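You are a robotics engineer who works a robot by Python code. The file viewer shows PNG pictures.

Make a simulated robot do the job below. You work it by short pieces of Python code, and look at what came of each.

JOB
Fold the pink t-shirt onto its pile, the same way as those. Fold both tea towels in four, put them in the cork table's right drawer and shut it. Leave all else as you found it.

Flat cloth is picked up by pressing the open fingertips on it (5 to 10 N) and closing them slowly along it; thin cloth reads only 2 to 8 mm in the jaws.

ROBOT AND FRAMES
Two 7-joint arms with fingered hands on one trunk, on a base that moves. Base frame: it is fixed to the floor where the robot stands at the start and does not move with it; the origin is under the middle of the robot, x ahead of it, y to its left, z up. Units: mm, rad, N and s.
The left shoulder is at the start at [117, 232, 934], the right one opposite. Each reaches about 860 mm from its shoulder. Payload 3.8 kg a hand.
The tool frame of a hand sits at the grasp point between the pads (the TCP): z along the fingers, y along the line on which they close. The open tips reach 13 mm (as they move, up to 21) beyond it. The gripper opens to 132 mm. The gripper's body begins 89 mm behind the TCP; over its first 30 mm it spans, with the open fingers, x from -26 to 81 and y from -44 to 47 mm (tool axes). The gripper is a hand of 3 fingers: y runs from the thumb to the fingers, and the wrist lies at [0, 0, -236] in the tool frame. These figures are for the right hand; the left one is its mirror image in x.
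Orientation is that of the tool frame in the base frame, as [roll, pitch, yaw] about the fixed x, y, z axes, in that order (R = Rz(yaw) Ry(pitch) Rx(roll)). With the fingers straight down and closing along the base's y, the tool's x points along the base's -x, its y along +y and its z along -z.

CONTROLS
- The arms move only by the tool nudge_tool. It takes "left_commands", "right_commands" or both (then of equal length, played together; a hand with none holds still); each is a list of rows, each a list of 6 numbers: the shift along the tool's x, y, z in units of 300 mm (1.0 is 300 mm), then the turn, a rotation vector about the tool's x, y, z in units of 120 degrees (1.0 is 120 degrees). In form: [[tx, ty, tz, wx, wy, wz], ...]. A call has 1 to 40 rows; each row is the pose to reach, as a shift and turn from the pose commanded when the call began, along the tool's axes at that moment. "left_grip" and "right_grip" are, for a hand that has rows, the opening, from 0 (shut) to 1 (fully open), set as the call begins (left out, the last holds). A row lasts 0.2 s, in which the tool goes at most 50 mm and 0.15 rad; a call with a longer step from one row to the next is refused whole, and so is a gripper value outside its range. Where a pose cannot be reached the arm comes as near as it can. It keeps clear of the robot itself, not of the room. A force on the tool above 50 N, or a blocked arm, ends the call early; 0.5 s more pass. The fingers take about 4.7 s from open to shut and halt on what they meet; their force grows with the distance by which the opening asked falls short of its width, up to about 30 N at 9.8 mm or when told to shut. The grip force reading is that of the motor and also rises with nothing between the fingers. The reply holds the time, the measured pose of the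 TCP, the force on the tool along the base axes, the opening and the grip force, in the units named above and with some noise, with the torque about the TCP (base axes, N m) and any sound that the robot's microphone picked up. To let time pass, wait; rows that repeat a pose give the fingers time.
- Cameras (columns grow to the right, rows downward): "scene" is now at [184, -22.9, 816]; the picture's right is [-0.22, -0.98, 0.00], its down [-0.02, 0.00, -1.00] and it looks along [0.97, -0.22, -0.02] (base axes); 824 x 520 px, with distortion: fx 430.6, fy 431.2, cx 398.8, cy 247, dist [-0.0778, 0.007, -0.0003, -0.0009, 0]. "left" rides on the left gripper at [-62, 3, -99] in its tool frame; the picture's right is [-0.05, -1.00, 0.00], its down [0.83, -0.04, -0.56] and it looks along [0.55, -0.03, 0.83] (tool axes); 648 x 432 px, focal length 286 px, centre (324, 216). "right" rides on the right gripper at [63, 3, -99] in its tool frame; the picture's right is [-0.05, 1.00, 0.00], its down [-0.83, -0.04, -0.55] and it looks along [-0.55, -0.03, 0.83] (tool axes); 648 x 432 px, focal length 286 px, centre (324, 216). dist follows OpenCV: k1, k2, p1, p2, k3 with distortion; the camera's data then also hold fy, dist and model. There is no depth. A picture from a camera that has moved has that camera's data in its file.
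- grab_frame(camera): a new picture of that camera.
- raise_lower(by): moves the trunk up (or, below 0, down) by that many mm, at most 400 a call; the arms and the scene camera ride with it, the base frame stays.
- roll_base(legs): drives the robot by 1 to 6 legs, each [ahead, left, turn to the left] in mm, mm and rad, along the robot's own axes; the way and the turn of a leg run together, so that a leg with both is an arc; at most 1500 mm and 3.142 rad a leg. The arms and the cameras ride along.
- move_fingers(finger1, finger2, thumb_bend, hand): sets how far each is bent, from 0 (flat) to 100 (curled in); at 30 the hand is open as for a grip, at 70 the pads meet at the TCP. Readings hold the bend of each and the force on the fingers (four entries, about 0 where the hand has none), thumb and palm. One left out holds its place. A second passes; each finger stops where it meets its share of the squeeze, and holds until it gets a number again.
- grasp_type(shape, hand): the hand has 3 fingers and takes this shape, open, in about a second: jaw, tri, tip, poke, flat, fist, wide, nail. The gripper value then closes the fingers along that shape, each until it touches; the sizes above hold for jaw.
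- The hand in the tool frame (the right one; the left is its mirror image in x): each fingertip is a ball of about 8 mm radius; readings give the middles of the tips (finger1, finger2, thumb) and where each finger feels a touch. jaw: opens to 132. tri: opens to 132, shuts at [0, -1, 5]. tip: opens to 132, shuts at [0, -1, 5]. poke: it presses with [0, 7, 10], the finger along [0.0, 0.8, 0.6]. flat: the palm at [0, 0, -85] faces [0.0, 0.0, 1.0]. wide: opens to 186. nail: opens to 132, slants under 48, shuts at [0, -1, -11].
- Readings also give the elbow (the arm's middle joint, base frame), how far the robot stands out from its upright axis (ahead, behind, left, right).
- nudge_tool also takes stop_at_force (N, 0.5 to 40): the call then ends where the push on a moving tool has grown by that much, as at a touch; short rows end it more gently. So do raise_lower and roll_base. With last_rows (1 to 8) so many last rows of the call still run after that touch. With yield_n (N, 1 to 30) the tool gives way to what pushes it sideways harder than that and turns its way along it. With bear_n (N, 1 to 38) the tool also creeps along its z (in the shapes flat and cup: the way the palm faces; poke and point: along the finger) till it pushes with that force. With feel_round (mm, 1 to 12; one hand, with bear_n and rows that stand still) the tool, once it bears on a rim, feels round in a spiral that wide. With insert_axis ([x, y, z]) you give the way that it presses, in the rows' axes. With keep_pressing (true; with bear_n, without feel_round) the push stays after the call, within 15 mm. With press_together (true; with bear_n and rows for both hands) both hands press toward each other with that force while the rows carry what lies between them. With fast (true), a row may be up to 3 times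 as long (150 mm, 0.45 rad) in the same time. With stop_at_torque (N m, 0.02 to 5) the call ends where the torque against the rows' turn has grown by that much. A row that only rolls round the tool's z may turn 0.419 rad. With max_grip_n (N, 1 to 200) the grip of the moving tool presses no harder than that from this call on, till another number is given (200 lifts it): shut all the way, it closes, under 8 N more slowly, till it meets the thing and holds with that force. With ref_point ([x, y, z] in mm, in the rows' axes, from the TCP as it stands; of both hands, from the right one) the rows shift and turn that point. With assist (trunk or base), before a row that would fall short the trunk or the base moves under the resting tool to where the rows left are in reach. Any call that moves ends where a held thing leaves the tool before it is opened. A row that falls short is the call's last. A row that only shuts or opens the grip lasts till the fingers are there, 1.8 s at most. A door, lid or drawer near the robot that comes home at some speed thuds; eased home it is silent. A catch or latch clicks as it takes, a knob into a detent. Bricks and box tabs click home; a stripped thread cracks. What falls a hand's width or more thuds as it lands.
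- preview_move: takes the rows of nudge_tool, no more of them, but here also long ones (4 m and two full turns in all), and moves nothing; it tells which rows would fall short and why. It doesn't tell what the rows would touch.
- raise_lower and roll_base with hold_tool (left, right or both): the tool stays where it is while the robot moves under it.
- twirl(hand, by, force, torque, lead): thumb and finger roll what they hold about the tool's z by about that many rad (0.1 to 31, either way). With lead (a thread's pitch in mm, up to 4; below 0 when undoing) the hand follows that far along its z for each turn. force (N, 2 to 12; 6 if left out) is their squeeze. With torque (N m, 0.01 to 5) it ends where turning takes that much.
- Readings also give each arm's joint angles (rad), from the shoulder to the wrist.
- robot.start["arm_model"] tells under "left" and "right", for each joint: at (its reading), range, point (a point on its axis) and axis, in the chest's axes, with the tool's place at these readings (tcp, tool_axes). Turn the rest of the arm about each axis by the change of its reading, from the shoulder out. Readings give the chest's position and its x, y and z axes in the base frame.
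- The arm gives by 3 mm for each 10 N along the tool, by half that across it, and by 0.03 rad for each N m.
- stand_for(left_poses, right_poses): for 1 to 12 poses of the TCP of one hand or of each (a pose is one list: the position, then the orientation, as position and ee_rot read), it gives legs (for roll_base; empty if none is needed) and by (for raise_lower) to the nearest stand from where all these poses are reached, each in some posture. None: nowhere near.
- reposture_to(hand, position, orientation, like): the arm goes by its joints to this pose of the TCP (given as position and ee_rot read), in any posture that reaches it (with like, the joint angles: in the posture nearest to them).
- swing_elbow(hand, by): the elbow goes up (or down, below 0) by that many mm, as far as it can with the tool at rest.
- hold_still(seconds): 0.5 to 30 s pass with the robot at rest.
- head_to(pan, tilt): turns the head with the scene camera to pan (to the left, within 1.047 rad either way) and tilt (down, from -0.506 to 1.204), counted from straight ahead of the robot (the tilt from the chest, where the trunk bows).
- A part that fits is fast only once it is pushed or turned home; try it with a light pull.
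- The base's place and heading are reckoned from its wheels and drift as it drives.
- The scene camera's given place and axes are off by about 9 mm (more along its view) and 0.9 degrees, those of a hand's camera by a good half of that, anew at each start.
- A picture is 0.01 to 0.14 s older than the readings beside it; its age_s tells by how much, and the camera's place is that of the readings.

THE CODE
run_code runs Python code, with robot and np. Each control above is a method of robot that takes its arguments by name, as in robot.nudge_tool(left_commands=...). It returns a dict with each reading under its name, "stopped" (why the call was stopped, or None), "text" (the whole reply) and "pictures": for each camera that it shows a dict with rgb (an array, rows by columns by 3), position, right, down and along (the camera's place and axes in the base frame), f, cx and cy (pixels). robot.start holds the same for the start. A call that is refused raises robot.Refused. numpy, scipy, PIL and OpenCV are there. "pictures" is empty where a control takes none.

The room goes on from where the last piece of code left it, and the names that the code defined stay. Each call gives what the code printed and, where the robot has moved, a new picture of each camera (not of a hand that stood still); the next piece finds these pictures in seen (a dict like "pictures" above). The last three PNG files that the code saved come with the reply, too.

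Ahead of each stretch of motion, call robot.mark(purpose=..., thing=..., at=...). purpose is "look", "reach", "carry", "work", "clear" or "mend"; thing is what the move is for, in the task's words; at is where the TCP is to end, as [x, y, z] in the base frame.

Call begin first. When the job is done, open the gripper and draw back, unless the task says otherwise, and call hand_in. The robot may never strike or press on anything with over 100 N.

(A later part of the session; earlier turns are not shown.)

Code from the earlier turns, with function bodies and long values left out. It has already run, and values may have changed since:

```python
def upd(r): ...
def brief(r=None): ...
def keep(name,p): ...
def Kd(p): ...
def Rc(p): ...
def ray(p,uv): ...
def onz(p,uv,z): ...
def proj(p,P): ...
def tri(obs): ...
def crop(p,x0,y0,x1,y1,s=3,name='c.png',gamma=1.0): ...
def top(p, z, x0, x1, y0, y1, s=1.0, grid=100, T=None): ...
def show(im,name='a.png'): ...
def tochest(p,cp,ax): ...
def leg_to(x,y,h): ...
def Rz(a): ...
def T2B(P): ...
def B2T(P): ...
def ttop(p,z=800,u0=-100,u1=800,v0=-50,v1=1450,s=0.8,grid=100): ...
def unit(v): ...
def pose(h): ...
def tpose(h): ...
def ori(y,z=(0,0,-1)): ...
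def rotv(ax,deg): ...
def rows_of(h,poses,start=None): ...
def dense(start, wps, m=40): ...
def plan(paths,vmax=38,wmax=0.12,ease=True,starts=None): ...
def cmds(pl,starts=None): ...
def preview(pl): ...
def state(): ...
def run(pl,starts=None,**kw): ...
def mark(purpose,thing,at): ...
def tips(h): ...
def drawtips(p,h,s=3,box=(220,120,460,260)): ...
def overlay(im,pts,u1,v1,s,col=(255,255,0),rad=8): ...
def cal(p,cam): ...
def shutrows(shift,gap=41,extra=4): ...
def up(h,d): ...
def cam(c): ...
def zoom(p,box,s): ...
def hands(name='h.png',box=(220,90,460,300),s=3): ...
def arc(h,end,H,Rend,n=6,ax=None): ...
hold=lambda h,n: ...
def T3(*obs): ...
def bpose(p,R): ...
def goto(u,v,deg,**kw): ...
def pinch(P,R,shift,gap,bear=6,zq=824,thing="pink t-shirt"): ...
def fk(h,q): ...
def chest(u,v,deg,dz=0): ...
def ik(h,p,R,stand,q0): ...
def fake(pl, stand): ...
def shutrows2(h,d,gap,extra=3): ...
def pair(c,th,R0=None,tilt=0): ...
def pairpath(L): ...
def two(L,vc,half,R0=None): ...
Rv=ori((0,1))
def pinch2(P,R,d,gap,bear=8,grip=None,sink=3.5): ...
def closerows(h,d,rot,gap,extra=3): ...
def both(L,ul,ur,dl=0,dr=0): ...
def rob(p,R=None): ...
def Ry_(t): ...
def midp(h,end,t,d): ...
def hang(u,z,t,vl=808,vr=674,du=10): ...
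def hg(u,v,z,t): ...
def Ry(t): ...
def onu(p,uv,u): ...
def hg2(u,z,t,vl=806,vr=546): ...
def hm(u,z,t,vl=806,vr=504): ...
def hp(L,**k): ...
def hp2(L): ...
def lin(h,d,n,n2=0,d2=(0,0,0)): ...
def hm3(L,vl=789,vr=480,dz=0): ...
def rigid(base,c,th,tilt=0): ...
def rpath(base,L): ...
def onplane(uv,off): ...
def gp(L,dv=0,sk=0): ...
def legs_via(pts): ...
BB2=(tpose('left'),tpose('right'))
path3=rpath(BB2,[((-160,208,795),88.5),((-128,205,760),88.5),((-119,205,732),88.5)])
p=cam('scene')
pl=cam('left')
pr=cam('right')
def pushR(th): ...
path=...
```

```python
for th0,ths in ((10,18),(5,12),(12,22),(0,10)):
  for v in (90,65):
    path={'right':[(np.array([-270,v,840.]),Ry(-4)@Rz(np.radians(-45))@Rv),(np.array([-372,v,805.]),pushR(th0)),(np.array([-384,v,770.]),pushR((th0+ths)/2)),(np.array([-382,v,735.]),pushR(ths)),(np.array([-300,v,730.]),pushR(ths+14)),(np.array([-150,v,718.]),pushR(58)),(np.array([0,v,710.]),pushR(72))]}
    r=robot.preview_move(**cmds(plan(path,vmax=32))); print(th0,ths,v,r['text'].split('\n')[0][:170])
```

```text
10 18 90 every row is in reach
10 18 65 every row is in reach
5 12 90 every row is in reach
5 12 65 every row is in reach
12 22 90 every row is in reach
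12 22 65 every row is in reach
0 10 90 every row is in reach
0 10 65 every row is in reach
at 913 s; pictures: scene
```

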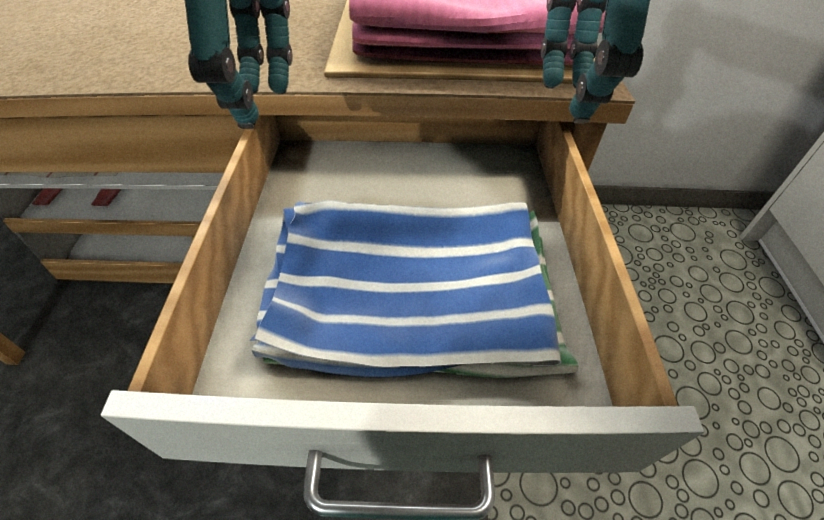

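```python
pathA={'right':[(np.array([-270,90,842.]),Ry(-4)@Rz(np.radians(-45))@Rv),(np.array([-374,90,808.]),pushR(12)),(np.array([-389,90,770.]),pushR(17)),(np.array([-386,90,735.]),pushR(22))],
       'left':[up('left',(-50,40,10)),up('left',(-100,90,20)),up('left',(-115,110,22)),up('left',(-125,120,22))]}
pathB={'right':[(np.array([-360,90,733.]),pushR(25)),(np.array([-300,88,730.]),pushR(36)),(np.array([-150,84,718.]),pushR(58)),(np.array([-50,82,712.]),pushR(70))]}
pa=plan(pathA,vmax=26,wmax=0.13); r=preview(pa)
if 'every row' in r['text']:
    mark('reach','right drawer',pathA['right'][-1][0])
    r=run(pa,right_grip=0.06); state()
    print([B2T(t).round().tolist() for t in tips('right')])
    pb=plan(pathB,vmax=13); r=preview(pb)
```

```text
every row is in reach
left fingertips at the last pose, as now bent (base frame): [[747.0, 59.0, 899.0], [756.0, 81.0, 899.0], [708.0, 89.0, 900.0]]
right fingertips at the last pose, as now bent (base frame): [[497.0, -187.0, 726.0], [518.0, -195.0, 735.0], [490.0, -234.0, 731.0]]
left joints allow a turn about the tool's z of: [1.047, -4.887]
right joints allow a turn about the tool's z of: [4.189, -4.538]
stops so far: 2
t=917.2 stopped=None 
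 left: [-273.9  445.3  903.7] y=[ 1.   -0.04 -0.  ] z=[-0.  0. -1.] F=[-0.6  0.5 -0.2] gap=29.9 gf=0.0 ff=[0.0, 0.0, 0.1, 0.0, 0.0, 0.1] q=[1.286, 1.243, -1.243, 2.19, -1.669, 1.421, -1.948] elb=[-398.  712. 1188.]
 right: [-386.6   89.5  735.2] y=[0.02 1.   0.01] z=[ 0.37  0.   -0.93] F=[-0.3  0.3  0.1] gap=8.1 gf=0.1 ff=[0.0, 0.0, 0.0, 0.1, 0.1, 0.0] q=[1.019, 0.784, -1.812, 2.375, 0.297, -1.529, 0.478] elb=[-377. -182. 1037.]
 base [-631.  226.] 0.2 chest [-647.  226. 1182.]
[[-396.0, 102.0, 726.0], [-374.0, 101.0, 735.0], [-385.0, 78.0, 731.0]]
every row is in reach
right fingertips at the last pose, as now bent (base frame): [[814.0, -329.0, 699.0], [821.0, -332.0, 722.0], [808.0, -352.0, 711.0]]
at 917 s; pictures: scene, right, left
```

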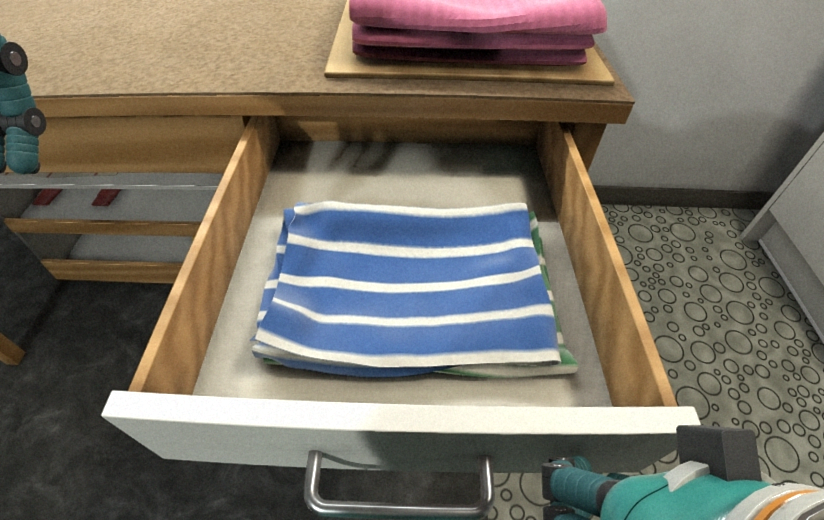

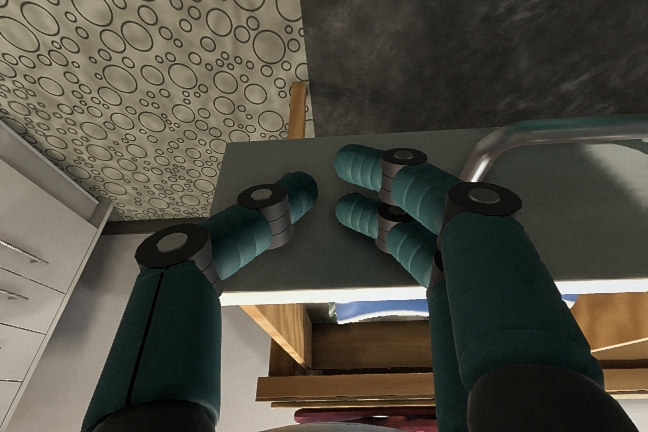

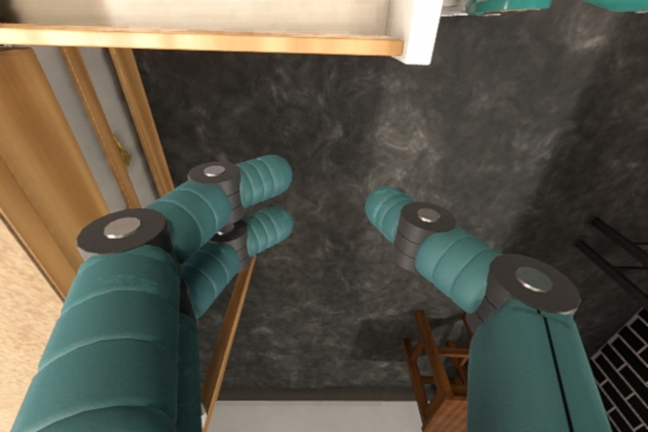

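```python
mark('work','right drawer',[-12,81,711])
r=run(pb); state()
```

```text
right joints allow a turn about the tool's z of: [3.84, -4.189]
stops so far: 2
t=923.4 stopped=None 
 left: [-274.8  445.5  904.4] y=[ 1.   -0.04 -0.  ] z=[-0.  0. -1.] F=[-0.5  0.2 -0.4] gap=29.9 gf=0.0 ff=[0.0, 0.0, 0.1, 0.1, 0.1, 0.0] q=[1.288, 1.244, -1.243, 2.192, -1.669, 1.422, -1.948] elb=[-398.  712. 1188.]
 right: [-57.3  85.5 712.2] y=[-0.01  1.    0.03] z=[ 0.94  0.02 -0.34] F=[-14.5   1.5   2.4] gap=7.6 gf=0.1 ff=[0.1, 14.0, 0.1, 0.1, 0.1, 0.0] q=[1.031, 0.543, -1.785, 1.337, -0.443, -1.127, 0.709] elb=[-360. -112. 1005.]
 base [-631.  226.] 0.2 chest [-648.  226. 1182.]
at 923 s; pictures: scene, right
```

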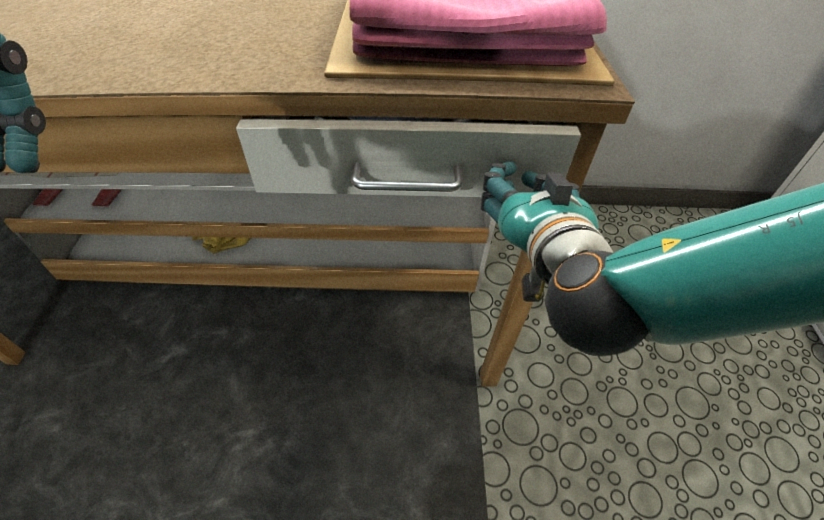

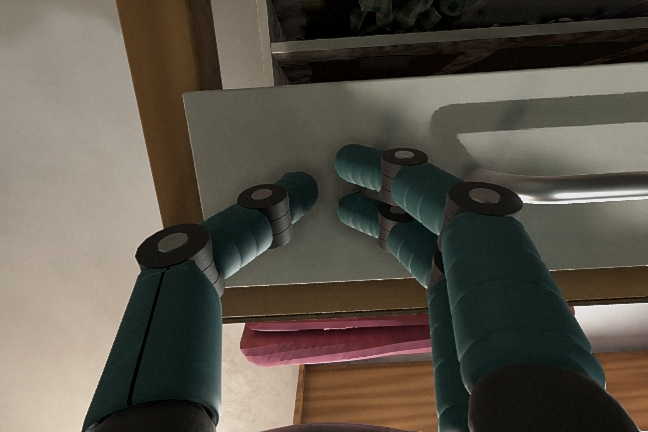

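```python
r=upd(robot.nudge_tool(right_commands=lin('right',(66,-1.5,0),18),stop_at_force=11)); state(); print([l for l in r['text'].split('\n') if 'sound' in l or 'stop' in l.lower() or 'heard' in l])
```

```text
t=926.7 stopped=stopped in row 14 (right hand): the force on the tool changed by as much as was asked; the commanded pose now lies on the row's line, as far along as the tool got 
 left: [-274.3  445.4  904.1] y=[ 1.   -0.04 -0.  ] z=[-0.  0. -1.] F=[-0.9  0.5 -0.2] gap=29.9 gf=0.1 ff=[0.0, 0.1, 0.0, 0.1, 0.1, 0.1] q=[1.286, 1.243, -1.243, 2.19, -1.669, 1.421, -1.948] elb=[-398.  712. 1188.]
 right: [-20.5  87.8 709.4] y=[-0.02  1.    0.03] z=[ 0.94  0.03 -0.34] F=[-7.5 -0.6  1.2] gap=6.9 gf=0.1 ff=[0.0, 7.6, 0.1, 0.0, 0.0, 0.0] q=[1.054, 0.489, -1.773, 1.173, -0.44, -1.002, 0.742] elb=[-353.  -94. 1005.]
 base [-631.  226.] 0.2 chest [-648.  226. 1182.]
['heard: thud', 'stops so far: 2', "stopped in row 14 (right hand): the force on the tool changed by as much as was asked; the commanded pose now lies on the row's line, as far along as the tool got"]
at 927 s; pictures: scene, right
```

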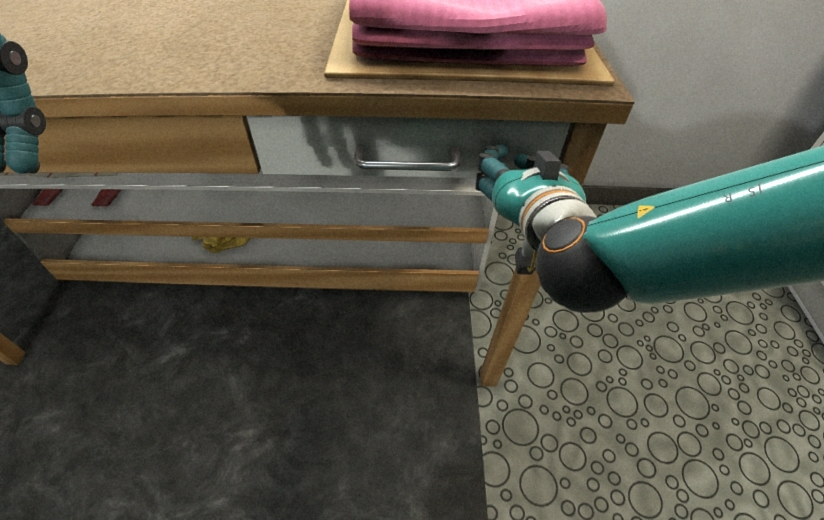

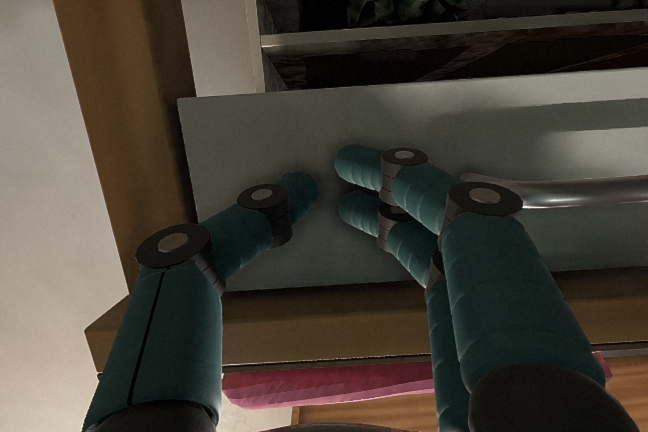

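```python
path={'right':[up('right',(-40,0,3)),(np.array([-170,30,760.]),pushR(58)),(np.array([-260,-30,830.]),pushR(40))]}
pl_=plan(path,vmax=24); r=preview(pl_)
if 'every row' in r['text']:
    mark('clear','right drawer',path['right'][-1][0])
    n=len(pl_['right']); pl_['left']=hold('left',n)
    r=run(pl_,right_grip=0.8,left_grip=0.8); state()
    p=cam('scene'); crop(p,200,80,640,220,2.6,'c.png',0.7)
    for n_,uv,z in [('panel BL',(259,173),672),('apron B',(245,172),672),('apron B2',(120,170),672),('panel BM',(400,175),672),('panel BR',(555,178),672),('handle',(407,165),712)]: print(n_,B2T(onz(p,uv,z)).round())
```

```text
every row is in reach
right fingertips at the last pose, as now bent (base frame): [[574.0, -356.0, 820.0], [593.0, -363.0, 834.0], [573.0, -382.0, 828.0]]
left joints allow a turn about the tool's z of: [1.047, -4.887]
right joints allow a turn about the tool's z of: [4.538, -3.84]
stops so far: 2
t=930.4 stopped=None 
 left: [-273.6  445.3  903.7] y=[ 1.   -0.04 -0.  ] z=[-0.  0. -1.] F=[-0.7  0.6 -0.1] gap=105.6 gf=0.0 ff=[0.0, 0.0, 0.1, 0.0, 0.0, 0.1] q=[1.286, 1.243, -1.243, 2.19, -1.669, 1.421, -1.948] elb=[-398.  712. 1188.]
 right: [-256.2  -28.9  830.9] y=[0.02 1.   0.02] z=[ 0.64 -0.   -0.77] F=[ 0.3  0.3 -0.4] gap=104.2 gf=0.1 ff=[0.0, 0.0, 0.0, 0.0, 0.1, 0.1] q=[1.239, 1.306, -1.855, 2.447, 0.126, -1.201, 0.382] elb=[-426. -280. 1174.]
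 base [-631.  226.] 0.2 chest [-647.  226. 1182.]
panel BL [  8. 409. 672.]
apron B [ 11. 429. 672.]
apron B2 [ 19. 606. 672.]
panel BM [  3. 224. 672.]
panel BR [ -2.  21. 672.]
handle [-28. 216. 712.]
at 930 s; pictures: scene, right, left, c.png
```

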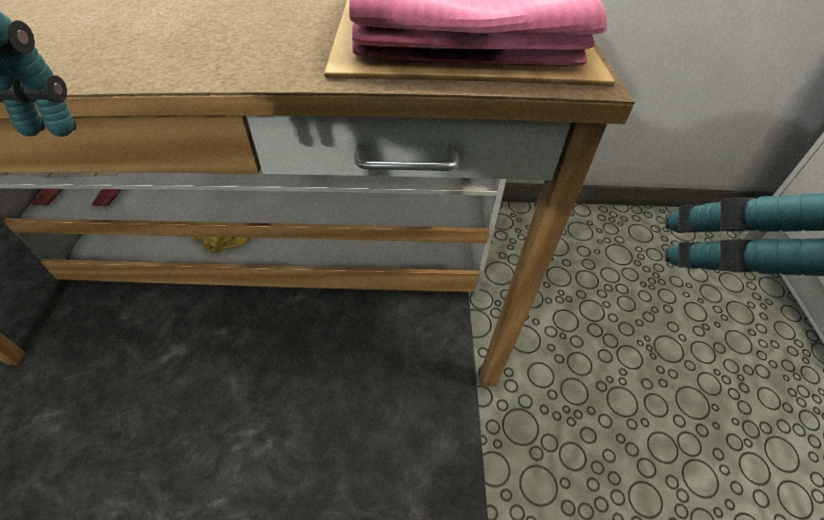

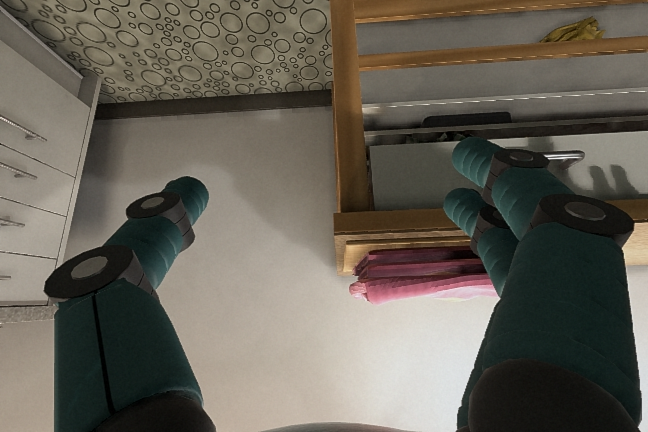

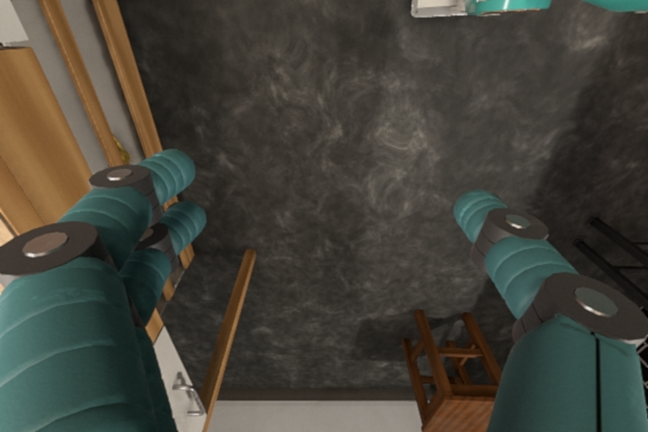

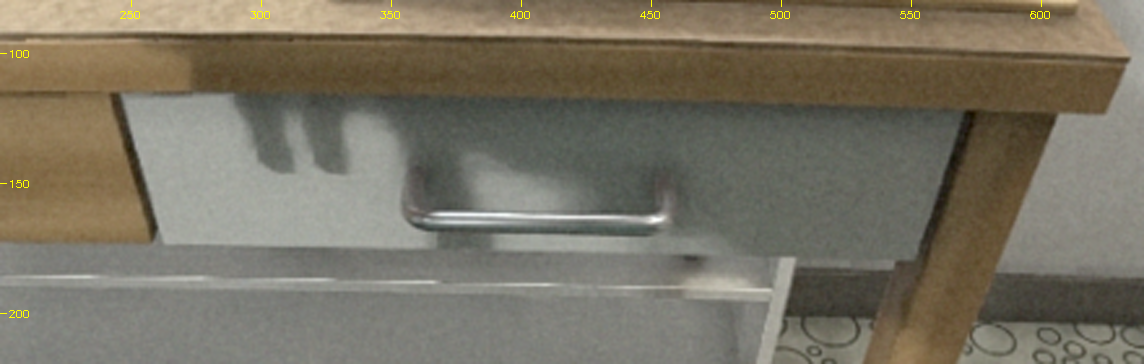

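Request:
hand_in()

```text
Handed in.
```

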